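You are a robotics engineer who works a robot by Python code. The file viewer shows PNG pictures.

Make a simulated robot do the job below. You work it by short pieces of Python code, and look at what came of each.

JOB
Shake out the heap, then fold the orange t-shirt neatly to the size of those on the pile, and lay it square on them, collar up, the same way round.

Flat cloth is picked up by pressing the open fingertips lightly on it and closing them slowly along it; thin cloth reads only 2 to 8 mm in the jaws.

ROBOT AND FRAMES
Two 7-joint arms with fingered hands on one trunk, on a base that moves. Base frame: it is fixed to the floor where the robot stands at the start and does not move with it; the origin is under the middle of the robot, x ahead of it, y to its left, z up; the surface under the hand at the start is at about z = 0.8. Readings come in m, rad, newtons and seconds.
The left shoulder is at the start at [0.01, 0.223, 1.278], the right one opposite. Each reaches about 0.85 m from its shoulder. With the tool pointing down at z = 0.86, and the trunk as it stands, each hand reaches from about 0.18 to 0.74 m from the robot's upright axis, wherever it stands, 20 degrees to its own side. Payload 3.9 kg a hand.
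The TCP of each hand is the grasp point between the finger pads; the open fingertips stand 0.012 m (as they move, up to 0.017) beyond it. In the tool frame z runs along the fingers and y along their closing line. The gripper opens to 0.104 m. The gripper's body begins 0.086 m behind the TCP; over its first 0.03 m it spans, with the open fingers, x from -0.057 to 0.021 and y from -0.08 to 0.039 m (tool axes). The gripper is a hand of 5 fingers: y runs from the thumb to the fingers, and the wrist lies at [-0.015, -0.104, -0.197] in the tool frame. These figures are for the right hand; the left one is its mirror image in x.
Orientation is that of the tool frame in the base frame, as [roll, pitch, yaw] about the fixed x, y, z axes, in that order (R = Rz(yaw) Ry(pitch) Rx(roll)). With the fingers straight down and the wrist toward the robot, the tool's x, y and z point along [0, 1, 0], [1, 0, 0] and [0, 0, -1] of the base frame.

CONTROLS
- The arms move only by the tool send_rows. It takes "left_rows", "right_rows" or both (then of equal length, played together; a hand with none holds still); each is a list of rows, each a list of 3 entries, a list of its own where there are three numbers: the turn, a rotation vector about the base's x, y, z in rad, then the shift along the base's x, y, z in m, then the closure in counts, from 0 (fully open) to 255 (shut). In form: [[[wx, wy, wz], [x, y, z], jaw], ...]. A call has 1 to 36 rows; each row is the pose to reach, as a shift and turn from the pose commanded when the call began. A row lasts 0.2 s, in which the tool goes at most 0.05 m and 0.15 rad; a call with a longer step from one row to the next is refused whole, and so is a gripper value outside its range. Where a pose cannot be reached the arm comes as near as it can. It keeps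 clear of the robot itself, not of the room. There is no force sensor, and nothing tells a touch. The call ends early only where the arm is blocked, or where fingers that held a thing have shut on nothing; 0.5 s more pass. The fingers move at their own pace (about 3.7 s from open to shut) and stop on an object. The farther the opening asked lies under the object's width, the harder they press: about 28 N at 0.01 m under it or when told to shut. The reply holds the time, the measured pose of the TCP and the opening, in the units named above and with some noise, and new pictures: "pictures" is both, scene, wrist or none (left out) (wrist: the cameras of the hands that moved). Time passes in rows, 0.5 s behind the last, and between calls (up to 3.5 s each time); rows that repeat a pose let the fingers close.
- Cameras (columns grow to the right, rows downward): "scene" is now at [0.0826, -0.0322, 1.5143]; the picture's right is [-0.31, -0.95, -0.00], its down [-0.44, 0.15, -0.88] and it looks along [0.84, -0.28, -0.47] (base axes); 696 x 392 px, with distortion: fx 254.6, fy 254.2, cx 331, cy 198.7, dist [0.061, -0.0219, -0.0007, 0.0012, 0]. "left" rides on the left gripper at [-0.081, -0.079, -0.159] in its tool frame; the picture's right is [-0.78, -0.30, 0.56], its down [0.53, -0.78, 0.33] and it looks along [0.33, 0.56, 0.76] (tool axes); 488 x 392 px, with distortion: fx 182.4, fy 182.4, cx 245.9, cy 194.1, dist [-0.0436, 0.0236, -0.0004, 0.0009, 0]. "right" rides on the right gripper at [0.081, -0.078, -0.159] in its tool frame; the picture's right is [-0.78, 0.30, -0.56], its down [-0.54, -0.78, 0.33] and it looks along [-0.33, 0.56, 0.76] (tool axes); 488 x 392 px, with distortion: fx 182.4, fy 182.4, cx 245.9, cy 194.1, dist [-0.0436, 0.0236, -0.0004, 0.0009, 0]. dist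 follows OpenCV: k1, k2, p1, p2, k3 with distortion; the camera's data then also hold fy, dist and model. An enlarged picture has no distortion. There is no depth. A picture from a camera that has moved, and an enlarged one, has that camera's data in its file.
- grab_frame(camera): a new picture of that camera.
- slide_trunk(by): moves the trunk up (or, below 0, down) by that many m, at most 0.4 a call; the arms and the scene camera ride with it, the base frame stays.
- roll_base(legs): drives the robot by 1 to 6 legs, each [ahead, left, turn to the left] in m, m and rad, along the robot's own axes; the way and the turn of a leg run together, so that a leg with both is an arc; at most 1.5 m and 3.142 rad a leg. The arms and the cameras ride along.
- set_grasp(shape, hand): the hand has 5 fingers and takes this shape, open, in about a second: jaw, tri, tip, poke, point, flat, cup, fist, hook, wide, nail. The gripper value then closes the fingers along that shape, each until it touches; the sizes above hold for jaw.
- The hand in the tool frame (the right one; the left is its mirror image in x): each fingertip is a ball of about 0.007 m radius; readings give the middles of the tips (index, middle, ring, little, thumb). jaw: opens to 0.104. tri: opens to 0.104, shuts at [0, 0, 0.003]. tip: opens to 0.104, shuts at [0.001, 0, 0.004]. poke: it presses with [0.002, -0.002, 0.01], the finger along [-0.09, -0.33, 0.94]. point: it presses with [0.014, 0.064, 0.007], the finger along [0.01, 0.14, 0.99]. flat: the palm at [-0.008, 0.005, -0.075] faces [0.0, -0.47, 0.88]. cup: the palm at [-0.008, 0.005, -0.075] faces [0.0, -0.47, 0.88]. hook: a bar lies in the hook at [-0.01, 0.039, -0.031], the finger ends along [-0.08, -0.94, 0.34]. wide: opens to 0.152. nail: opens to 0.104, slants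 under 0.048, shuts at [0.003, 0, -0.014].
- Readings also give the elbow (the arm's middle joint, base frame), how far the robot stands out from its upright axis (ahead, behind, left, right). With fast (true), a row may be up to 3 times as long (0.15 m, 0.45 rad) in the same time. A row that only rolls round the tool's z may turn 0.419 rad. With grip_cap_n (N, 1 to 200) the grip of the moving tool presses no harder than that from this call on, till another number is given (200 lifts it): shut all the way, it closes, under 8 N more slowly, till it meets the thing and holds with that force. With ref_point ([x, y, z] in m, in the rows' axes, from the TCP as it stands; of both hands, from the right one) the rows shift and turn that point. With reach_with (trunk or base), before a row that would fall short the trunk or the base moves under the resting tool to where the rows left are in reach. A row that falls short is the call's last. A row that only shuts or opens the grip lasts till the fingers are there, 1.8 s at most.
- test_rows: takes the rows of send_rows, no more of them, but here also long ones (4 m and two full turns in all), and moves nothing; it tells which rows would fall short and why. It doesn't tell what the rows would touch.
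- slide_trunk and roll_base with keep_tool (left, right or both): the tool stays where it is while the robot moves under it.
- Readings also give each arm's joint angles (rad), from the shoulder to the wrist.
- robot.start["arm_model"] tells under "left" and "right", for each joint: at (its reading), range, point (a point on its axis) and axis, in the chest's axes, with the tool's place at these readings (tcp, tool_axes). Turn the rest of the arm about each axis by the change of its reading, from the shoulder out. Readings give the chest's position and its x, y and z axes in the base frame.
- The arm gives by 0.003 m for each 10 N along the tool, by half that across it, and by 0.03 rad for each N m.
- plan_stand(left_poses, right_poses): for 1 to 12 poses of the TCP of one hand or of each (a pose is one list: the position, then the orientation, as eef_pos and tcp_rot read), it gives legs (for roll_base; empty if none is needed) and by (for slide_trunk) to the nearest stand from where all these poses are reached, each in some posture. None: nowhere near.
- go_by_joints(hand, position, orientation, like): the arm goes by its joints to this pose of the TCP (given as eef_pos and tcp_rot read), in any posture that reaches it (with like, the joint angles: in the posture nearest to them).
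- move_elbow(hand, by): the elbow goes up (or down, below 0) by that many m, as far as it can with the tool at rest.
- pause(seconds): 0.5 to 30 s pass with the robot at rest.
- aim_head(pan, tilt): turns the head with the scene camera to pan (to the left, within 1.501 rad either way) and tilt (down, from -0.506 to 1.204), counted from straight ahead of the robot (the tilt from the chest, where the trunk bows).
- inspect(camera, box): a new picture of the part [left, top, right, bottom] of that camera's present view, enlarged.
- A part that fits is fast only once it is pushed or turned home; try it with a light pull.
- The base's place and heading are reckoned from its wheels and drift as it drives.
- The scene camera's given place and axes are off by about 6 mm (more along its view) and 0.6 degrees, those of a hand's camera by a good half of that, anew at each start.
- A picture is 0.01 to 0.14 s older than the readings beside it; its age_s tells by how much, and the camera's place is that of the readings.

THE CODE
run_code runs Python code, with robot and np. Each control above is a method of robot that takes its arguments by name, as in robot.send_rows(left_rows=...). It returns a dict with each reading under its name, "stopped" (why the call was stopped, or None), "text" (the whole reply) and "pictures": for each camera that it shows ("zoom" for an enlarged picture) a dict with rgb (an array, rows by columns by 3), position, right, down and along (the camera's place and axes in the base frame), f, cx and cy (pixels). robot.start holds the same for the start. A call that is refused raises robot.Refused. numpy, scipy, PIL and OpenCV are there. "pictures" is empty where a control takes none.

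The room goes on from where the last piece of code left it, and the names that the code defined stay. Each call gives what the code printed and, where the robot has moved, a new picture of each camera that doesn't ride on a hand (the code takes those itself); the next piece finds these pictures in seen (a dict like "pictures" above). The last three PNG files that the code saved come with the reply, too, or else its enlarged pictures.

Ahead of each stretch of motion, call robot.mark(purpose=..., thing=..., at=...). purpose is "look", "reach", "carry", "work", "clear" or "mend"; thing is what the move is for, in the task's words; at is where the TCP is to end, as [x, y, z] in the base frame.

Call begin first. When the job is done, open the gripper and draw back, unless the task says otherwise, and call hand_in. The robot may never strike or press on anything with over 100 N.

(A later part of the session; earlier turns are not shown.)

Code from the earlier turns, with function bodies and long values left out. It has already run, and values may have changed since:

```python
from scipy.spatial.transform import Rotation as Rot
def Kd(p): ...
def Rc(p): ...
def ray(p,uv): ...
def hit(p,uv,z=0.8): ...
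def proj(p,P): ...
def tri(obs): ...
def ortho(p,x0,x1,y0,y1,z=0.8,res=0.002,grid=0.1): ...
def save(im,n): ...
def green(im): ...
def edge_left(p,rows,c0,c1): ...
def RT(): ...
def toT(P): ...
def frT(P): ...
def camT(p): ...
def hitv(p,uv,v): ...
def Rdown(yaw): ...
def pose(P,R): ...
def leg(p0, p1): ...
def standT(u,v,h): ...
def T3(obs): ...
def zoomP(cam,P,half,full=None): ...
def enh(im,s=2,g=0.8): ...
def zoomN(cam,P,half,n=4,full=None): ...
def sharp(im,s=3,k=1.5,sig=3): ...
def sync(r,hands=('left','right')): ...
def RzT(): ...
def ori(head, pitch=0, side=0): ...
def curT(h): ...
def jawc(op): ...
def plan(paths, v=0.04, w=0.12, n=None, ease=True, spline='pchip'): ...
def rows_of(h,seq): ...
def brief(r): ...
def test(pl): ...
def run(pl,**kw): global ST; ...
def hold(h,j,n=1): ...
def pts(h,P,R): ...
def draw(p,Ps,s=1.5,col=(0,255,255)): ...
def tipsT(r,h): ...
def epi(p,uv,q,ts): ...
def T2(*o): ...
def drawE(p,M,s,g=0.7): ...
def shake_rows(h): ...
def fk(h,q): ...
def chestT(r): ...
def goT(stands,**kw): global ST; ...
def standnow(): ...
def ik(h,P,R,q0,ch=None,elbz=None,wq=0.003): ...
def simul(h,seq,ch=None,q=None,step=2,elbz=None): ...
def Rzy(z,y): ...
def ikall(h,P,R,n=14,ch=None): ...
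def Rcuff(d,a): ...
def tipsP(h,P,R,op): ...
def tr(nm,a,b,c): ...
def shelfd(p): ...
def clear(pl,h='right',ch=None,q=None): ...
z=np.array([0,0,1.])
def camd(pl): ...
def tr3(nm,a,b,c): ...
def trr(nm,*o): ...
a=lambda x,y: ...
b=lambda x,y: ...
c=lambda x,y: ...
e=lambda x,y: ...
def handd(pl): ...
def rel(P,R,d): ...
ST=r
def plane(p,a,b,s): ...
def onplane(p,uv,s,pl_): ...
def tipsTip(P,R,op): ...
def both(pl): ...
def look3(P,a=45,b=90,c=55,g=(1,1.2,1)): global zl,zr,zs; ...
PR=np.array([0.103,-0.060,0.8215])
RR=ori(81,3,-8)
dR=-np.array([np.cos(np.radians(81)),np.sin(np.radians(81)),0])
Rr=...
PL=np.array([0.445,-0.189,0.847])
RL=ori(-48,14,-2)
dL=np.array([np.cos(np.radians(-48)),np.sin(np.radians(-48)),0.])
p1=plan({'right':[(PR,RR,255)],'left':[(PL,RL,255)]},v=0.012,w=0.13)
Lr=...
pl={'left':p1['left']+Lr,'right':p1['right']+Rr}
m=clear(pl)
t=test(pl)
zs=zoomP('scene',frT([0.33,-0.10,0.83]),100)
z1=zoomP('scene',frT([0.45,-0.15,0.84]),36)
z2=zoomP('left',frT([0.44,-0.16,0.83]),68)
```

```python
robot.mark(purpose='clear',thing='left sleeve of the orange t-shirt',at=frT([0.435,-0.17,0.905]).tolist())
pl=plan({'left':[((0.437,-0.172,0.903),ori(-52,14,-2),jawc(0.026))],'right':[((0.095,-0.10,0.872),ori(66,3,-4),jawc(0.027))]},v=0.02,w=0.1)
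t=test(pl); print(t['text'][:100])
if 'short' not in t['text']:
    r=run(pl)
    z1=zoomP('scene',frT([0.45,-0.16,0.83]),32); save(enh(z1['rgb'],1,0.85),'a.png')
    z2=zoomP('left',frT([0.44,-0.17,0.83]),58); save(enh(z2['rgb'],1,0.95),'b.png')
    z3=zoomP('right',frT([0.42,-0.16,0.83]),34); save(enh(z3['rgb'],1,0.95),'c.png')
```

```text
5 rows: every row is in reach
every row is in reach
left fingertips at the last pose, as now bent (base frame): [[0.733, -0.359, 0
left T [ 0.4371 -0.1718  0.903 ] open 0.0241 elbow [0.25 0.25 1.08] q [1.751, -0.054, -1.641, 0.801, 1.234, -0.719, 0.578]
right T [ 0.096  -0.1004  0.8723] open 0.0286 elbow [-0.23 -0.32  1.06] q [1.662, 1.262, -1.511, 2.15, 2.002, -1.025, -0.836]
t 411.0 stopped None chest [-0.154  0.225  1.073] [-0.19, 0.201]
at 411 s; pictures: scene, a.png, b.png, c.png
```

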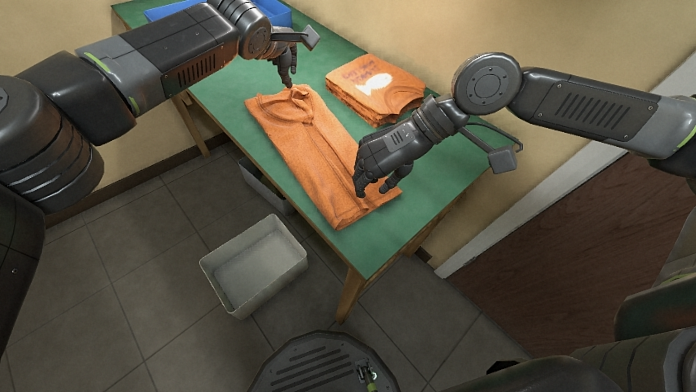

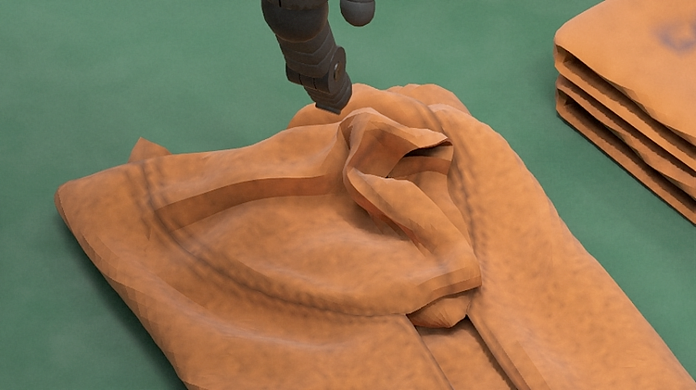

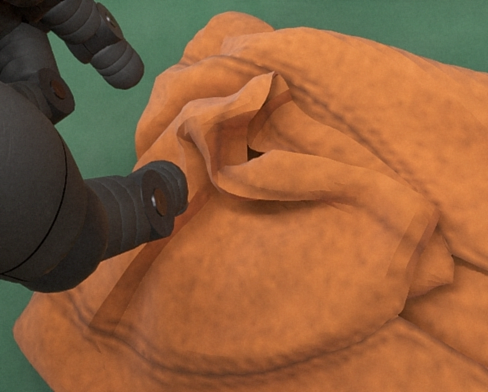

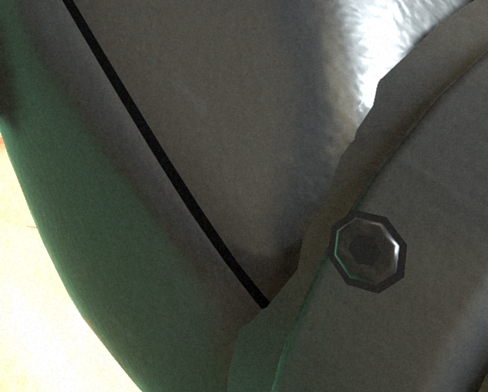

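```python
print('peak',T2((z1,(342,122),1),(z2,(184,120),1)))
print('tab',T2((z1,(449,141),1),(z2,(273,73),1)))
print('rim',T2((z1,(350,175),1),(z2,(218,185),1)))
print('hole',T2((z1,(387,178),1),(z2,(250,156),1)))
print('lower corner',T2((z1,(478,286),1),(z2,(436,212),1)))
print('armpit',T2((z1,(406,314),1),(z2,(402,316),1)))
print('armpitR',T2((z1,(466,316),1),(z2,(453,257),1)))
print('pleat end',T2((z1,(157,210),1),(z2,(92,328),1)))
print('shoulder L',T2((z1,(57,190),1),(z2,(15,330),1)))
print('shoulder R',T2((z1,(440,88),1),(z2,(225,14),1)))
print('thumb',T2((z1,(335,100),1),(z2,(172,186),1)), tipsT(r,'left')[4])
pL=robot.grab_frame(camera='left')['pictures']['left']
zz=zoomP('left',frT([0.44,-0.16,0.83]),100)
save(ortho(camT(zz),0.3,0.6,-0.30,-0.02,0.825,0.0004,0.05),'a.png')
```

```text
peak (array([ 0.4931, -0.194 ,  0.825 ]), array([0.0068, 0.0068]))
tab (array([ 0.4443, -0.2163,  0.836 ]), array([0.0056, 0.0056]))
rim (array([ 0.4556, -0.1688,  0.8318]), array([0.0038, 0.0038]))
hole (array([ 0.4474, -0.1832,  0.829 ]), array([0.0045, 0.0045]))
lower corner (array([ 0.3768, -0.1783,  0.8216]), array([0.0052, 0.0052]))
armpit (array([ 0.3819, -0.1445,  0.8198]), array([0.005, 0.005]))
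armpitR (array([ 0.3713, -0.1671,  0.8151]), array([0.0049, 0.0049]))
pleat end (array([ 0.5067, -0.0997,  0.8146]), array([0.003, 0.003]))
shoulder L (array([ 0.5674, -0.0802,  0.7989]), array([0.0016, 0.0016]))
shoulder R (array([ 0.4917, -0.2501,  0.8234]), array([0.008, 0.008]))
thumb (array([ 0.4389, -0.155 ,  0.8806]), array([0.0042, 0.0042])) [ 0.4258 -0.1564  0.8945]
at 411 s; pictures: a.png
```

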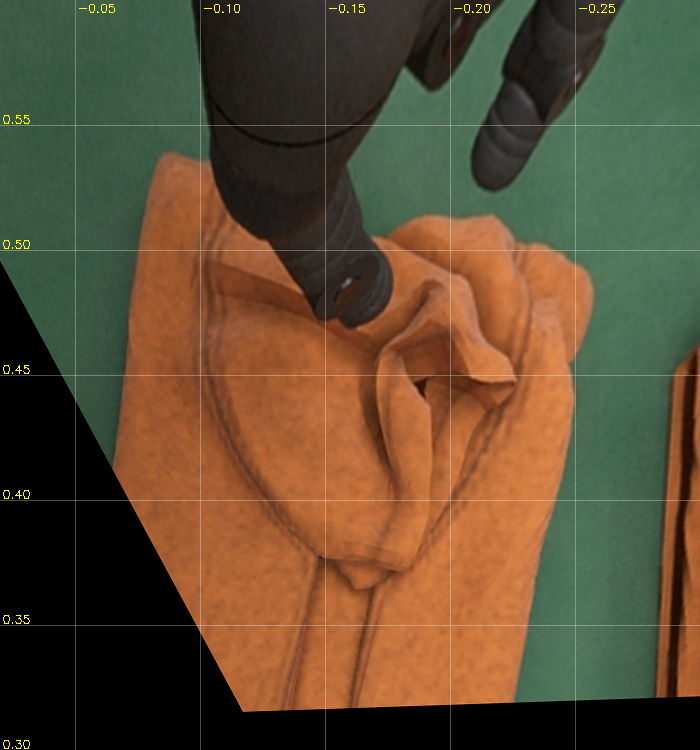

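```python
Rk=ori(-52,24,-2); op=0.024
def tipsL(P,R,op):
    a=np.array([[-0.001,op/2+0.007,0.004],[0.0,-op/2-0.007,0.003]]); return np.array(P)+R.apply(a)
print(tipsL([0.4371,-0.1718,0.903],ori(-52,14,-2),op), tipsT(ST,'left')[[0,4]])
off=tipsL([0,0,0],Rk,op)[1]
th=[(0.441,-0.168,0.852),(0.441,-0.174,0.8375),(0.438,-0.190,0.836),(0.435,-0.204,0.836),(0.434,-0.206,0.848),(0.425,-0.19,0.885)]
pl=plan({'left':[(np.array(p)-off,Rk,jawc(0.026)) for p in th]},v=0.016,w=0.1)
t=test(pl); print(t['text'][:200])
if 'short' not in t['text']:
    robot.mark(purpose='work',thing='left cuff of the orange t-shirt',at=frT(np.array(th[3])-off).tolist())
    r=run(pl)
    z1=zoomP('scene',frT([0.45,-0.16,0.83]),32); save(enh(z1['rgb'],1,0.85),'a.png')
    z2=zoomP('left',frT([0.44,-0.17,0.83]),58); save(enh(z2['rgb'],1,0.95),'b.png')
```

```text
[[ 0.4481 -0.1878  0.9038]
 [ 0.4261 -0.1579  0.8955]] [[ 0.4495 -0.1878  0.9042]
 [ 0.4258 -0.1564  0.8945]]
11 rows: every row is in reach
every row is in reach
left fingertips at the last pose, as now bent (base frame): [[0.721, -0.387, 0.9], [0.717, -0.344, 0.937], [0.731, -0.333, 0.942], [0.74, -0.326, 0.948], [0.708, -0.352, 0.884]]
left T [ 0.4345 -0.2025  0.8956] open 0.0241 elbow [0.25 0.24 1.06] q [1.686, -0.075, -1.641, 0.827, 0.923, -0.572, 0.822]
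right T [ 0.0958 -0.1003  0.872 ] open 0.0286 elbow [-0.23 -0.32  1.06] q [1.662, 1.264, -1.511, 2.152, 2.0, -1.025, -0.836]
t 413.6 stopped None chest [-0.154  0.225  1.072] [-0.19, 0.201]
at 414 s; pictures: scene, a.png, b.png
```

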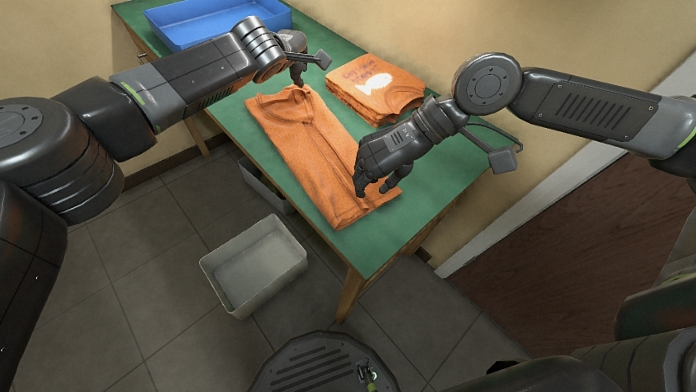

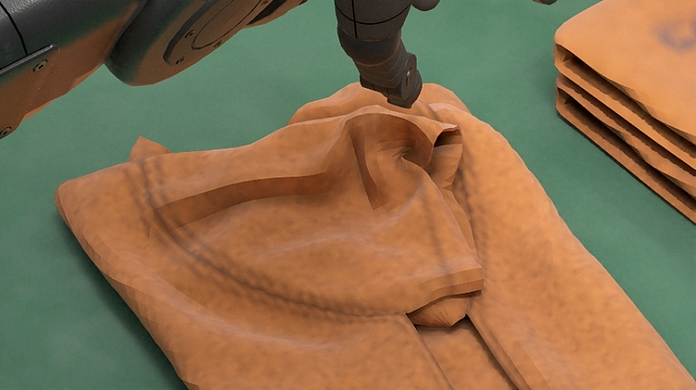

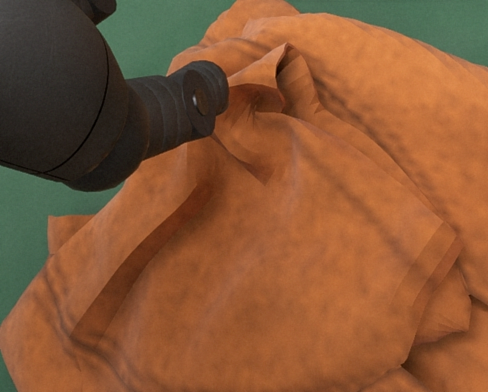

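```python
print(standnow())
print([j['range'] for j in robot.start['arm_model']['right']['joints']] if 'joints' in robot.start['arm_model']['right'] else robot.start['arm_model']['right'])
```

```text
[ -0.1691   0.2317 -24.8091]
{'at': [-0.26267, 0.52866, 0.58678, 2.32443, 0.76899, -1.58109, -0.00384], 'range': [[-1.15192, 2.96706], [-0.40143, 2.56563], [-2.56563, 2.56563], [0.03491, 2.51327], [-2.86234, 2.86234], [-2.00713, 2.00713], [-3.00197, 3.00197]], 'point': [[0.0392, -0.1518, 0.0008], [0.0392, -0.2213, 0.0009], [0.0173, -0.271, -0.081], [-0.0165, -0.3965, -0.271], [0.0689, -0.4106, -0.2233], [0.2318, -0.4112, -0.0979], [0.2649, -0.4112, -0.1418]], 'axis': [[0.0, -1.0, 0.0014], [-0.9658, 0.0004, 0.2592], [-0.2238, -0.5055, -0.8333], [-0.426, -0.7183, 0.5501], [0.7924, -0.0027, 0.61], [-0.0025, -1.0, -0.0012], [0.6019, -0.0005, -0.7986]], 'slides': [False, False, False, False, False, False, False], 'tcp': [0.3363, -0.3964, -0.2952], 'tool_axes': [[-0.0006, 1.0, -0.0011], [1.0, 0.0006, 0.0], [0.0, -0.0011, -1.0]]}
at 414 s; pictures: none, as the robot has not moved
```

```python
c0,R0=chestT(ST); s0=standnow()
def chestAt(u,v,h,dz=0):
    Rz=Rot.from_euler('z',np.radians(h-s0[2])).as_matrix()
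    return (np.array([u,v,0])+Rz@(c0-np.array([s0[0],s0[1],0]))+[0,0,dz], Rz@R0)
def sim2(ch,Ls,Rs,qs=None):
    out={}
    for h,S in (('left',Ls),('right',Rs)):
        q=np.array(ST[h+'_joint angles']) if qs is None else qs[h]
        for P,R in S:
            q,e,el=ik(h,P,R,q,ch); w=pts(h,P,R)
            print(h[0],np.round(P,3),'err %.4f'%e,'elb',el.round(2),'q4 %.2f'%q[3],'shelf el %.3f wr %.3f cam %.3f'%(shelfd(el),shelfd(w['wrist']),shelfd(w['cam'])),q.round(1))
        out[h]=q
    print('camd',[round(camd({'left':[a],'right':[b]}),3) for a,b in zip(Ls,Rs)])
    return out
ch1=chestAt(-0.39,0.25,-25)
Ls=[((0.10,-0.037,0.814),ori(-22,8,-12)),((-0.03,-0.015,0.85),ori(-22,14,-12)),((0.06,-0.03,0.92),ori(-20,28,-12)),((0.17,-0.05,1.01),ori(-18,45,-12))]
Rs=[((0.082,-0.171,0.814),ori(2,8,12)),((-0.048,-0.149,0.85),ori(2,14,12)),((0.042,-0.164,0.92),ori(0,28,12)),((0.152,-0.184,1.01),ori(-2,45,12))]
qs=sim2(ch1,Ls,Rs)
ch2=chestAt(-0.21,0.19,-22)
Ls=[((0.17,-0.05,1.01),ori(-18,45,-12)),((0.28,-0.065,0.93),ori(-18,35,-12)),((0.41,-0.085,0.835),ori(-18,20,-12)),((0.41,-0.08,0.814),ori(-18,0,-12))]
Rs=[((0.152,-0.184,1.01),ori(-2,45,12)),((0.26,-0.20,0.93),ori(-2,35,12)),((0.385,-0.22,0.835),ori(-2,20,12)),((0.38,-0.225,0.814),ori(-6,0,12))]
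qs=sim2(ch2,Ls,Rs,qs)
```

```text
l [ 0.1   -0.037  0.814] err 0.0001 elb [0.07 0.36 1.01] q4 1.68 shelf el 0.617 wr 0.373 cam 0.310 [ 1.6  0.3 -1.6  1.7  0.6 -1.3  1.7]
l [-0.03  -0.015  0.85 ] err 0.0000 elb [0.06 0.32 1.02] q4 2.06 shelf el 0.580 wr 0.413 cam 0.351 [ 1.6  0.1 -1.6  2.1  0.5 -1.7  2. ]
l [ 0.06 -0.03  0.92] err 0.0000 elb [0.07 0.34 1.06] q4 1.98 shelf el 0.590 wr 0.375 cam 0.297 [ 1.7  0.2 -1.7  2.   0.4 -1.6  1.9]
l [ 0.17 -0.05  1.01] err 0.0000 elb [0.07 0.36 1.1 ] q4 1.76 shelf el 0.598 wr 0.331 cam 0.239 [ 1.8  0.3 -1.7  1.8  0.2 -1.4  1.8]
r [ 0.082 -0.171  0.814] err 0.0001 elb [-0.34 -0.29  1.03] q4 1.59 shelf el 0.401 wr 0.239 cam 0.268 [ 1.5  0.9 -1.5  1.6  1.5 -0.6  0.3]
r [-0.048 -0.149  0.85 ] err 0.0001 elb [-0.48 -0.3   1.05] q4 2.13 shelf el 0.520 wr 0.293 cam 0.309 [ 1.5  1.3 -1.5  2.1  1.3 -0.6  0.5]
r [ 0.042 -0.164  0.92 ] err 0.0000 elb [-0.43 -0.3   1.04] q4 1.97 shelf el 0.476 wr 0.235 cam 0.246 [ 1.5  1.2 -1.4  2.   1.1 -0.4  0.6]
r [ 0.152 -0.184  1.01 ] err 0.0000 elb [-0.35 -0.29  1.03] q4 1.66 shelf el 0.408 wr 0.164 cam 0.177 [ 1.5  0.9 -1.3  1.7  1.  -0.3  0.6]
camd [np.float64(0.087), np.float64(0.094), np.float64(0.097), np.float64(0.093)]
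l [ 0.17 -0.05  1.01] err 0.0001 elb [0.22 0.25 1.15] q4 2.22 shelf el 0.483 wr 0.331 cam 0.239 [ 2.   0.  -1.7  2.2  0.4 -2.   2.1]
l [ 0.28  -0.065  0.93 ] err 0.0000 elb [0.24 0.31 1.1 ] q4 1.97 shelf el 0.545 wr 0.325 cam 0.241 [ 1.8  0.2 -1.8  2.   0.3 -1.5  2. ]
l [ 0.41  -0.085  0.835] err 0.0001 elb [0.25 0.31 1.06] q4 1.40 shelf el 0.554 wr 0.325 cam 0.261 [ 1.7  0.2 -1.8  1.4  0.5 -1.   1.8]
l [ 0.41  -0.08   0.814] err 0.0001 elb [0.24 0.29 1.05] q4 1.13 shelf el 0.540 wr 0.298 cam 0.241 [ 1.7  0.2 -1.7  1.1  1.  -1.   1.3]
r [ 0.152 -0.184  1.01 ] err 0.0002 elb [-0.34 -0.35  1.07] q4 2.39 shelf el 0.380 wr 0.164 cam 0.177 [ 1.5  1.6 -1.3  2.4  0.4 -0.4  1.3]
r [ 0.26 -0.2   0.93] err 0.0001 elb [-0.22 -0.36  1.04] q4 2.01 shelf el 0.288 wr 0.190 cam 0.193 [ 1.5  1.2 -1.5  2.   0.6 -0.4  1.1]
r [ 0.385 -0.22   0.835] err 0.0002 elb [-0.08 -0.32  1.01] q4 1.31 shelf el 0.223 wr 0.212 cam 0.228 [ 1.5  0.7 -1.5  1.3  1.3 -0.4  0.4]
r [ 0.38  -0.225  0.814] err 0.0001 elb [-0.03 -0.29  1.03] q4 1.05 shelf el 0.196 wr 0.186 cam 0.212 [ 1.6  0.6 -1.5  1.1  1.5 -0.8  0.3]
camd [np.float64(0.093), np.float64(0.091), np.float64(0.083), np.float64(0.073)]
at 414 s; pictures: none, as the robot has not moved
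```

```python
robot.mark(purpose='reach',thing='hem corners of the orange t-shirt',at=frT([0.09,-0.10,0.86]).tolist())
r=goT([(-0.39,0.228,-25)])
s=r['pictures']['scene']
zs=zoomP('scene',frT([0.30,-0.12,0.81]),80,s); save(ortho(camT(zs),-0.02,0.62,-0.35,0.08,0.808,0.0007,0.05),'a.png')
print(curT('left')[0],curT('right')[0])
```

```text
left T [ 0.206  -0.2092  0.8967] open 0.0241 elbow [0.03 0.23 1.06] q [1.686, -0.075, -1.641, 0.827, 0.925, -0.572, 0.822]
right T [-0.1322 -0.1048  0.8726] open 0.0286 elbow [-0.46 -0.32  1.06] q [1.663, 1.264, -1.511, 2.152, 2.0, -1.025, -0.836]
t 415.8 stopped None chest [-0.38   0.222  1.072] [-0.19, 0.202]
stand [ -0.3898   0.2299 -24.8664]
[ 0.206  -0.2092  0.8967] [-0.1322 -0.1048  0.8726]
at 416 s; pictures: scene, a.png
```

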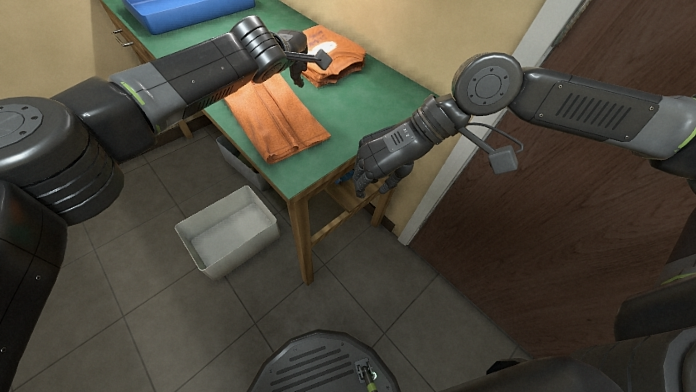

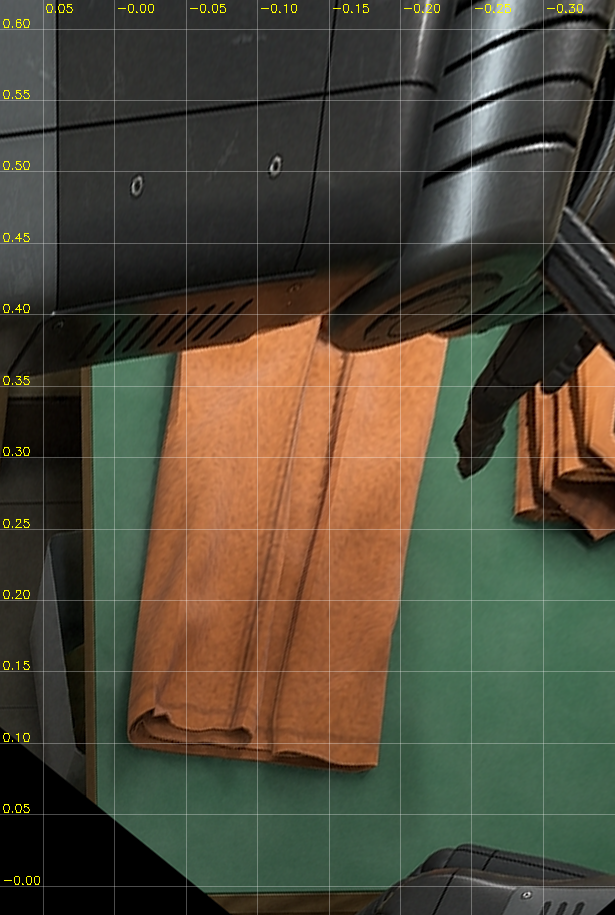

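```python
RLh=ori(-20,8,-12); RRh=ori(0,8,12)
pl=plan({'left':[((0.135,-0.07,0.885),ori(-30,13,-10),jawc(0.034)),((0.098,-0.038,0.862),RLh,jawc(0.038))],
         'right':[((-0.03,-0.17,0.885),ori(28,5,4),jawc(0.034)),((0.075,-0.170,0.860),RRh,jawc(0.038))]},v=0.04,w=0.13)
m=clear(pl); t=test(pl); print(t['text'][:100],len(pl['left']),camd(pl))
if 'short' not in t['text'] and camd(pl)>0.07:
    r=run(pl)
    zl=zoomP('left',frT([0.10,-0.05,0.81]),62); save(enh(zl['rgb'],1,0.9),'a.png')
    zr=zoomP('right',frT([0.085,-0.14,0.81]),62); save(enh(zr['rgb'],1,1.0),'b.png')
    zs=zoomP('scene',frT([0.10,-0.10,0.81]),34); save(enh(zs['rgb'],1,0.9),'c.png')
```

```text
right shelf dist elbow/forearm/cam, wall dist elbow [0.39  0.194 0.227 0.227] last elbow [-0.35 -0.31  1.06]
11 rows: every row is in reach
every row is in reach
left fingertips at the last pose, as now bent (base frame): [[0.467, -0.116, 0 11 0.07857398571542293
left T [ 0.0993 -0.0385  0.8617] open 0.0369 elbow [0.07 0.35 1.05] q [1.656, 0.316, -1.592, 1.775, 0.71, -1.368, 1.7]
right T [ 0.0758 -0.1696  0.8597] open 0.0364 elbow [-0.35 -0.31  1.06] q [1.686, 0.915, -1.623, 1.696, 1.41, -0.691, 0.469]
t 418.9 stopped None chest [-0.378  0.222  1.071] [-0.19, 0.202]
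at 419 s; pictures: scene, a.png, b.png, c.png
```

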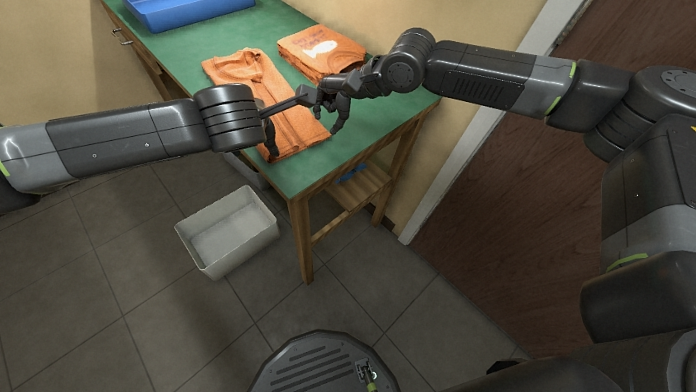

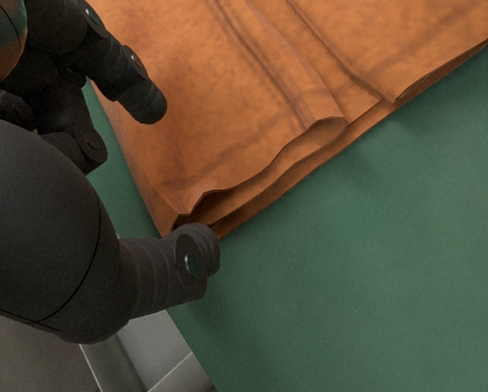

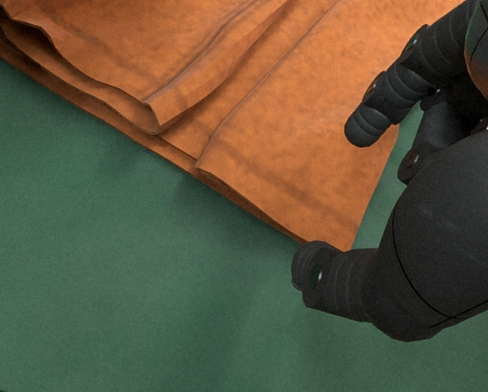

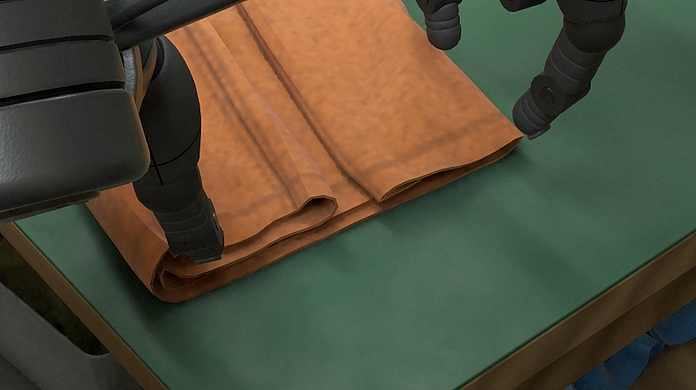

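```python
pL=robot.grab_frame(camera='left')['pictures']['left']; pr=robot.grab_frame(camera='right')['pictures']['right']
a=ortho(camT(pL),0.04,0.2,-0.22,0.02,0.803,0.0003,0.02); b=ortho(camT(pr),0.04,0.2,-0.22,0.02,0.803,0.0003,0.02)
save(enh(a,1,0.9),'a.png'); save(b,'b.png')
print('R flap corner',T2((zl,(393,102),1),(zr,(196,169),1)))
print('L flap corner',T2((zl,(346,122),1),(zr,(158,127),1)))
print('L flap kink',T2((zl,(206,192),1),(zr,(12,20),1)))
```

```text
R flap corner (array([ 0.0846, -0.1171,  0.8121]), array([0., 0.]))
L flap corner (array([ 0.0882, -0.0972,  0.8212]), array([0.0007, 0.0007]))
L flap kink (array([ 0.0914, -0.0401,  0.8428]), array([0.0018, 0.0018]))
at 419 s; pictures: a.png, b.png
```

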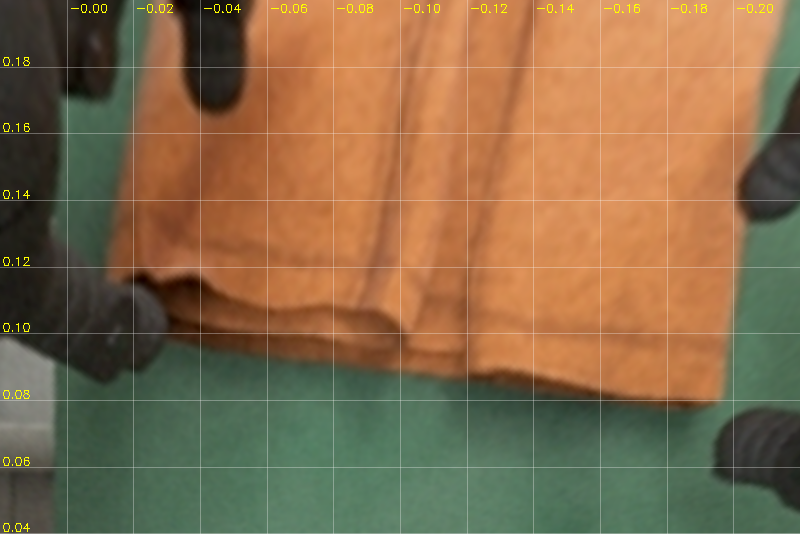

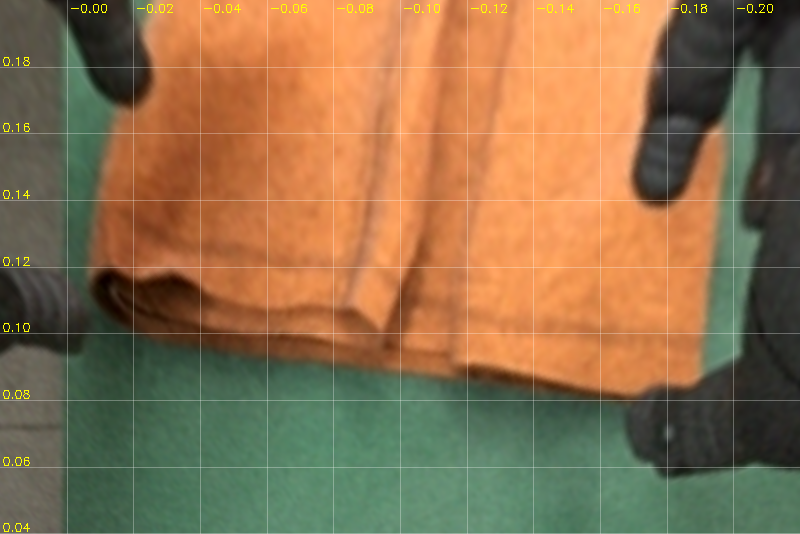

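```python
def tips2(h,P,R,op):
    t=tipsTip([0,0,0],Rot.identity(),op).copy()
    if h=='left': t[:,0]*=-1
    return np.array(P)+R.apply(t)
RLh=ori(-18,11,-12); RRh=ori(-1,11,12); op=0.025
thL=np.array([0.0865,-0.035,0.8066]); thR=np.array([0.0700,-0.170,0.8066])
PLh=thL-tips2('left',[0,0,0],RLh,op)[1]; PRh=thR-tips2('right',[0,0,0],RRh,op)[1]
print(PLh,tips2('left',PLh,RLh,op)); print(PRh,tips2('right',PRh,RRh,op))
pl=plan({'left':[(PLh+[-0.004,0,0.022],RLh,jawc(0.028)),(PLh,RLh,jawc(0.027))],'right':[(PRh+[-0.003,0,0.022],RRh,jawc(0.028)),(PRh,RRh,jawc(0.027))]},v=0.014,w=0.1)
t=test(pl); print(t['text'][:60],len(pl['left']),camd(pl))
if 'short' not in t['text'] and camd(pl)>0.07:
    robot.mark(purpose='reach',thing='hem corners of the orange t-shirt',at=frT(PRh).tolist())
    r=run(pl); print(tipsT(r,'left')[[0,4]],tipsT(r,'right')[[0,4]])
    zl=zoomP('left',frT([0.10,-0.045,0.81]),50); save(enh(zl['rgb'],1,0.8),'a.png')
    zr=zoomP('right',frT([0.085,-0.165,0.81]),50); save(enh(zr['rgb'],1,0.9),'b.png')
    zs=zoomP('scene',frT([0.10,-0.10,0.81]),34); save(enh(zs['rgb'],1,0.9),'c.png')
```

```text
[ 0.1045 -0.0404  0.8122] [[ 0.123  -0.0471  0.8131]
 [ 0.0865 -0.035   0.8066]]
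[ 0.0888 -0.1707  0.8122] [[ 0.1085 -0.1705  0.8131]
 [ 0.07   -0.17    0.8066]]
6 rows: every row is in reach
every row is in reach
left fingertips at the last pose, as n 6 0.07261723260387888
left T [ 0.1051 -0.0405  0.815 ] open 0.0291 elbow [0.07 0.35 1.02] q [1.573, 0.297, -1.67, 1.742, 0.543, -1.332, 1.792]
right T [ 0.0891 -0.1708  0.8156] open 0.0266 elbow [-0.34 -0.3   1.04] q [1.592, 0.881, -1.658, 1.649, 1.264, -0.55, 0.55]
t 420.6 stopped None chest [-0.38   0.224  1.073] [-0.19, 0.202]
[[ 0.1245 -0.0479  0.8154]
 [ 0.0858 -0.0344  0.8089]] [[ 0.1098 -0.1708  0.8164]
 [ 0.0701 -0.1695  0.8093]]
at 422 s; pictures: scene, a.png, b.png, c.png
```

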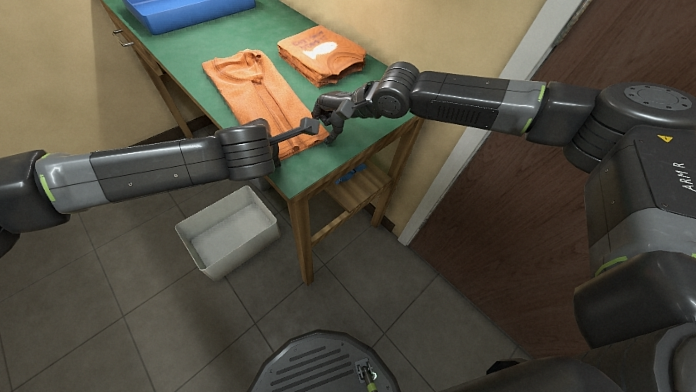

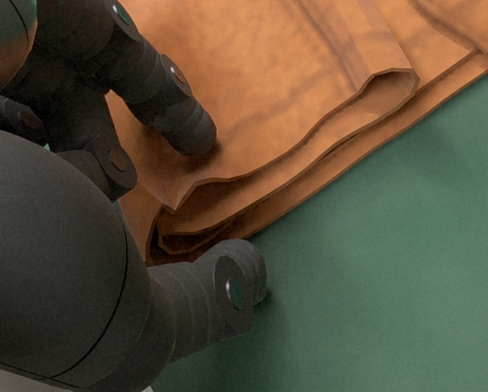

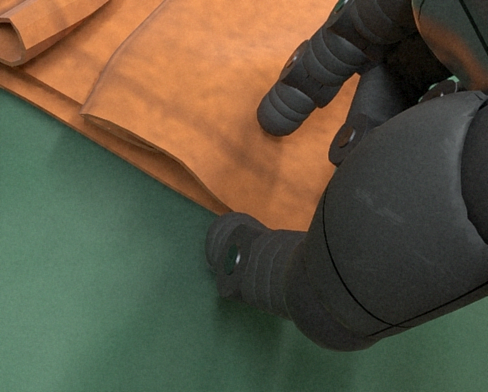

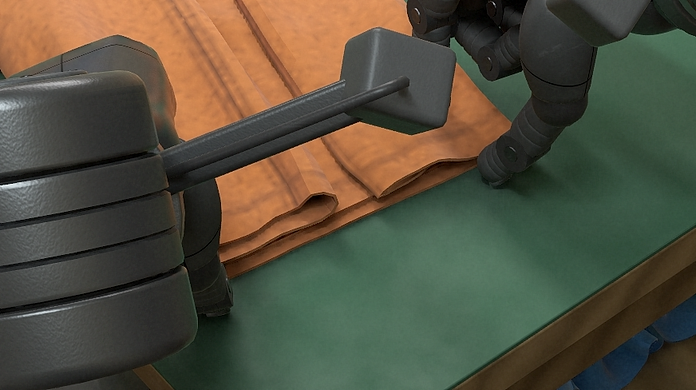

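```python
robot.mark(purpose='work',thing='hem of the orange t-shirt',at=frT([0.078,-0.17,0.84]).tolist())
RLh=ori(-18,7,-12); RRh=ori(-1,5,12)
def hd(a): return np.array([np.cos(np.radians(a)),np.sin(np.radians(a)),0])
def closing(P,R,d,zc):
    P=np.array([P[0],P[1],zc])
    return [(P,R,jawc(0.025)),(P-d*0.001,R,jawc(0.019)),(P-d*0.002-z*0.0005,R,jawc(0.013)),(P-d*0.003-z*0.001,R,jawc(0.007)),(P-d*0.004-z*0.001,R,255),(P-d*0.004-z*0.001,R,255),(P-d*0.004-z*0.001,R,255),(P-d*0.005+z*0.008,R,255),(P-d*0.010+z*0.024,R,255)]
pl={'left':closing(PLh,RLh,hd(-18),0.8135),'right':closing(PRh,RRh,hd(-1),0.8135)}
print(camd(pl))
r=run(pl)
zl=zoomP('left',frT([0.095,-0.055,0.83]),65); save(enh(zl['rgb'],1,0.8),'a.png')
zr=zoomP('right',frT([0.08,-0.15,0.83]),65); save(enh(zr['rgb'],1,0.9),'b.png')
zs=zoomP('scene',frT([0.10,-0.10,0.82]),34); save(enh(zs['rgb'],1,0.9),'c.png')
```

```text
0.06943001384614911
left T [ 0.0966 -0.0377  0.8373] open 0.0079 elbow [0.07 0.35 1.03] q [1.606, 0.304, -1.607, 1.761, 0.665, -1.372, 1.742]
right T [ 0.0795 -0.1706  0.8376] open 0.0063 elbow [-0.33 -0.3   1.05] q [1.663, 0.873, -1.642, 1.649, 1.393, -0.709, 0.497]
t 423.9 stopped None chest [-0.379  0.223  1.072] [-0.19, 0.202]
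at 424 s; pictures: scene, a.png, b.png, c.png
```

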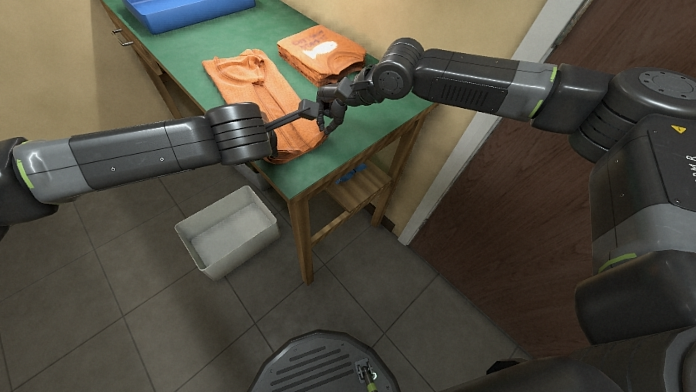

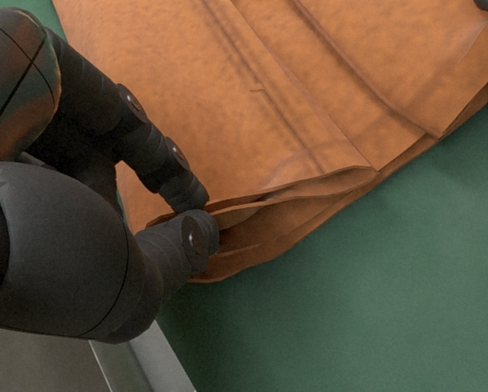

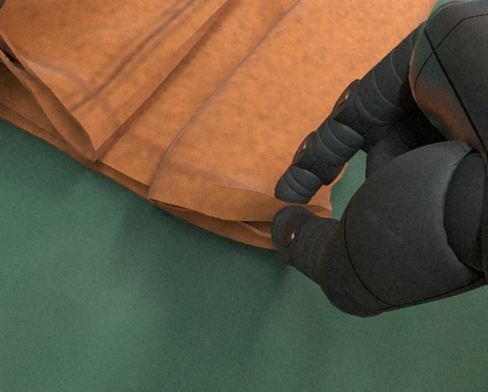

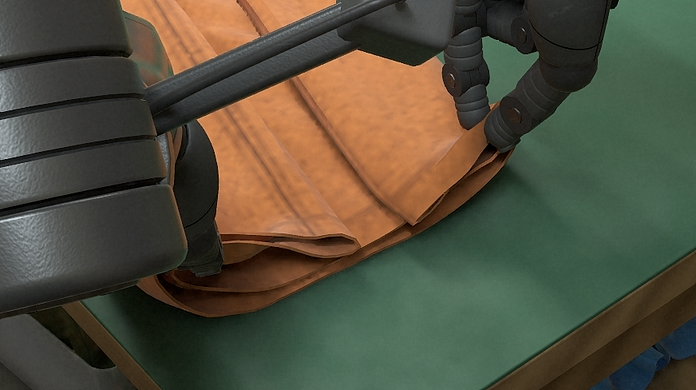

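```python
RL1=ori(-20,22,-12); RR1=ori(1,20,12)
pl=plan({'left':[((0.06,-0.037,0.828),ori(-19,12,-12),255),((-0.020,-0.036,0.822),RL1,255)],
         'right':[((0.046,-0.171,0.828),ori(0,10,12),255),((-0.029,-0.172,0.822),RR1,255)]},v=0.018,w=0.1)
m=clear(pl); t=test(pl); print(t['text'][:200],len(pl['left']),camd(pl))
c0,R0=chestT(ST); s0=standnow()
sim2(None,[((-0.02,-0.036,0.822),RL1),((-0.022,-0.036,0.805),ori(-22,45,-12))],[((-0.029,-0.172,0.822),RR1),((-0.028,-0.172,0.805),ori(0,45,12))])
if 'short' not in t['text'] and camd(pl)>0.068:
    robot.mark(purpose='work',thing='hem of the orange t-shirt',at=frT([-0.029,-0.172,0.822]).tolist())
    r=run(pl)
    zl=zoomP('left',frT([-0.02,-0.055,0.81]),65); save(enh(zl['rgb'],1,0.8),'a.png')
    zr=zoomP('right',frT([-0.03,-0.15,0.81]),65); save(enh(zr['rgb'],1,0.9),'b.png')
    zs=zoomP('scene',frT([0.2,-0.12,0.81]),90); save(ortho(camT(zs),-0.08,0.56,-0.35,0.08,0.808,0.0007,0.05),'c.png')
```

```text
right shelf dist elbow/forearm/cam, wall dist elbow [0.391 0.218 0.249 0.229] last elbow [-0.47 -0.32  1.04]
8 rows: every row is in reach
every row is in reach
left fingertips at the last pose, as now bent (base frame): [[0.347, -0.069, 0.822], [0.335, -0.032, 0.872], [0.344, -0.016, 0.874], [0.351, -0.005, 0.876], [0.338, -0.06, 0.819] 8 0.07444022113948773
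l [-0.02  -0.036  0.822] err 0.0000 elb [0.05 0.29 1.  ] q4 2.04 shelf el 0.564 wr 0.433 cam 0.375 [ 1.5  0.1 -1.8  2.   0.3 -1.8  2. ]
l [-0.022 -0.036  0.805] err 0.0000 elb [0.03 0.26 0.98] q4 1.98 shelf el 0.543 wr 0.520 cam 0.463 [ 1.5 -0.  -2.1  2.  -0.2 -1.9  2.2]
r [-0.029 -0.172  0.822] err 0.0001 elb [-0.47 -0.32  1.04] q4 2.07 shelf el 0.516 wr 0.325 cam 0.330 [ 1.4  1.3 -1.6  2.1  1.  -0.4  0.7]
r [-0.028 -0.172  0.805] err 0.0003 elb [-0.49 -0.31  1.01] q4 2.03 shelf el 0.538 wr 0.431 cam 0.423 [ 1.2  1.3 -1.7  2.   1.7  0.4 -0.4]
camd [np.float64(0.096), np.float64(0.114)]
left T [-0.0185 -0.036   0.8218] open 0.0078 elbow [0.05 0.29 1.  ] q [1.534, 0.124, -1.785, 2.046, 0.293, -1.74, 2.047]
right T [-0.029  -0.1721  0.8215] open 0.0057 elbow [-0.47 -0.32  1.04] q [1.464, 1.29, -1.627, 2.079, 0.955, -0.368, 0.702]
t 426.1 stopped None chest [-0.38   0.222  1.072] [-0.19, 0.202]
at 427 s; pictures: scene, a.png, b.png, c.png
```

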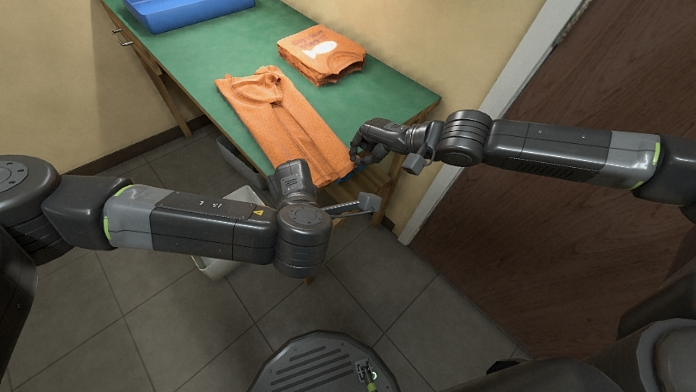

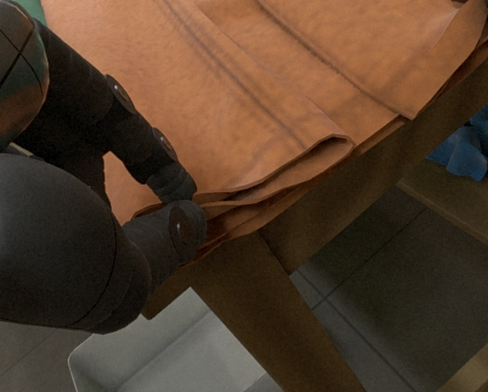

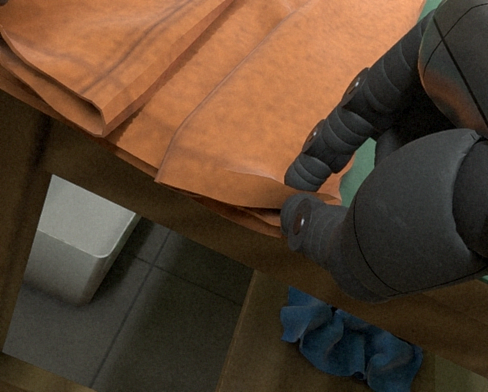

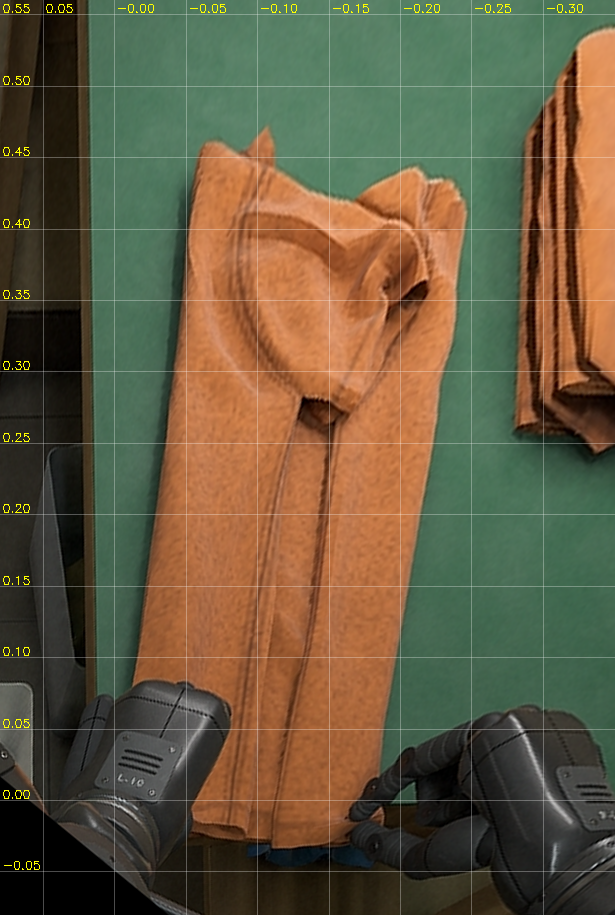

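```python
print('R flap corner',T2((zl,(414,119),1),(zr,(156,181),1)))
print('L flap corner',T2((zl,(354,143),1),(zr,(105,133),1)))
zl2=zoomP('left',frT([-0.025,-0.17,0.805]),36); save(enh(zl2['rgb'],1,0.6),'a.png')
zr2=zoomP('right',frT([-0.02,-0.04,0.805]),40); save(enh(zr2['rgb'],1,0.6),'b.png')
zs2=zoomP('scene',frT([-0.02,-0.12,0.80]),30); save(enh(zs2['rgb'],1,0.7),'c.png')
print(camT(zl2)['position'],camT(zr2)['position'])
```

```text
R flap corner (array([-0.037 , -0.1195,  0.8024]), array([0.0009, 0.0009]))
L flap corner (array([-0.0323, -0.0967,  0.8078]), array([0.0008, 0.0008]))
[-0.1633 -0.0327  0.9506] [-0.1625 -0.1275  0.957 ]
at 432 s; pictures: a.png, b.png, c.png
```

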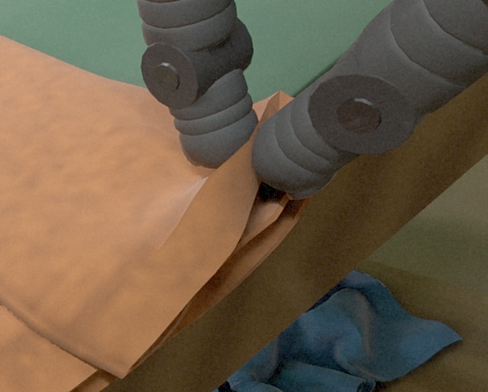

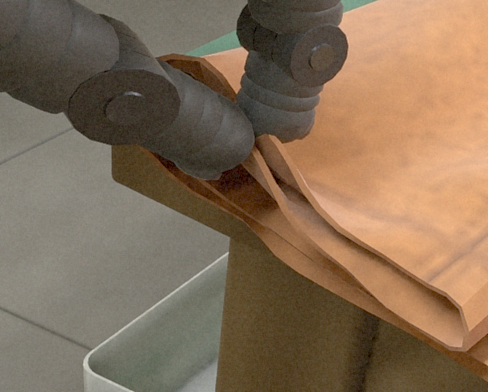

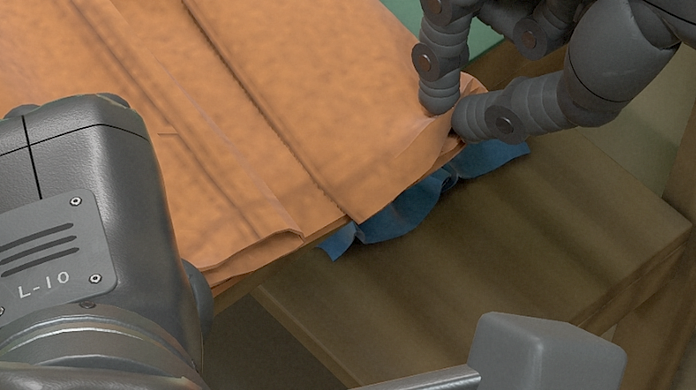

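```python
def epi(pa,ua,pb,zs_):
    # points on a ray at given heights, and where they fall in another picture
    for zz in zs_:
        P=hit(pa,ua,zz); print(zz,toT(P).round(4),proj(pb,P).round(0))
print('L'); epi(zr2,(245,224),zl,[0.785,0.79,0.795,0.8,0.805,0.81])
print('R'); epi(zl2,(285,236),zr,[0.785,0.79,0.795,0.8,0.805,0.81])
print('corner of table top', T2((zr2,(113,181),1),(zl,(146,318),1)))
```

```text
L
0.785 [[-0.0079 -0.0332  0.785 ]] [[212. 251.]]
0.79 [[-0.0124 -0.0359  0.79  ]] [[217. 246.]]
0.795 [[-0.0169 -0.0387  0.795 ]] [[223. 241.]]
0.8 [[-0.0214 -0.0414  0.8   ]] [[229. 236.]]
0.805 [[-0.0259 -0.0442  0.805 ]] [[235. 230.]]
0.81 [[-0.0304 -0.0469  0.81  ]] [[241. 224.]]
R
0.785 [[-0.0225 -0.1813  0.785 ]] [[297. 251.]]
0.79 [[-0.0267 -0.1768  0.79  ]] [[290. 248.]]
0.795 [[-0.031  -0.1723  0.795 ]] [[283. 245.]]
0.8 [[-0.0352 -0.1678  0.8   ]] [[275. 242.]]
0.805 [[-0.0395 -0.1633  0.805 ]] [[267. 239.]]
0.81 [[-0.0437 -0.1588  0.81  ]] [[259. 235.]]
corner of table top (array([0.0024, 0.0065, 0.7675]), array([0.0008, 0.0008]))
at 432 s; pictures: none, as the robot has not moved
```

```python
def byThumb(h,th,R,op): return (np.array(th)-tips2(h,[0,0,0],R,op)[1],R,jawc(op+0.002) if op>0 else 255)
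print(tipsT(ST,'left')[[0,4]],tipsT(ST,'right')[[0,4]])
def regr(h,e,v,hd0,hd1,sd,p0,th0):
    dv=np.tan(np.radians(hd1))
    W=[((th0[0]-0.012,th0[2]+0.001),p0+3,0.014),((e-0.020,0.815),p0+9,0.026),((e-0.024,0.798),p0+17,0.036),((e-0.014,0.783),44,0.040),((e+0.009,0.782),45,0.040)]
    out=[]
    for k,((u_,z_),p,op) in enumerate(W):
        out.append(byThumb(h,(u_,v+(u_-e-0.015)*dv*0.5,z_),ori(hd0+(hd1-hd0)*(k+1)/5,p,sd),op))
    return out
tL=tipsT(ST,'left')[4]; tR=tipsT(ST,'right')[4]
pre={'left':[(np.array([-0.029,-0.036,0.822]),RL1,255)],'right':[(np.array([-0.030,-0.172,0.822]),RR1,255)]}
eL,eR=-0.030,-0.038
pl=plan({'left':pre['left']+regr('left',eL,-0.036,-20,-22,-12,22,tL+[-0.009,0,0]),'right':pre['right']+regr('right',eR,-0.172,1,0,12,20,tR)},v=0.014,w=0.12)
m=clear(pl); t=test(pl); print(t['text'][:200],len(pl['left']),camd(pl))
for (a,b) in zip(pl['left'],pl['right']):
    o=max(0.006,0.104*(1-a[2]/255)); print(round(o,3),tips2('left',*a[:2],o)[:,[0,2]].round(3).ravel(),tips2('right',*b[:2],o)[:,[0,2]].round(3).ravel())
```

```text
[[-0.0101 -0.0414  0.8228]
 [-0.022  -0.0344  0.8189]] [[-0.0223 -0.1689  0.8213]
 [-0.0351 -0.1736  0.8172]]
right shelf dist elbow/forearm/cam, wall dist elbow [0.515 0.325 0.331 0.23 ] last elbow [-0.52 -0.27  0.91]
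8 rows: every row is in reach
every row is in reach
left fingertips at the last pose, as now bent (base frame): [[0.359, -0.078, 0.807], [0.336, -0.03, 0.839], [0.345, -0.014, 0.84], [0.352, -0.002, 0.841], [0.352, -0.071, 0.799]] 8 0.09643124964696463
0.006 [-0.018  0.823 -0.035  0.816] [-0.019  0.823 -0.038  0.817]
0.019 [-0.018  0.832 -0.046  0.818] [-0.021  0.83  -0.051  0.817]
0.03 [-0.017  0.835 -0.052  0.812] [-0.022  0.834 -0.06   0.812]
0.038 [-0.017  0.829 -0.055  0.797] [-0.021  0.828 -0.063  0.798]
0.041 [-0.009  0.821 -0.047  0.784] [-0.014  0.821 -0.055  0.784]
0.042 [ 0.001  0.82  -0.037  0.782] [-0.004  0.82  -0.045  0.782]
0.042 [ 0.011  0.82  -0.027  0.781] [ 0.005  0.82  -0.035  0.781]
0.042 [ 0.016  0.82  -0.022  0.781] [ 0.011  0.82  -0.03   0.781]
at 435 s; pictures: scene
```

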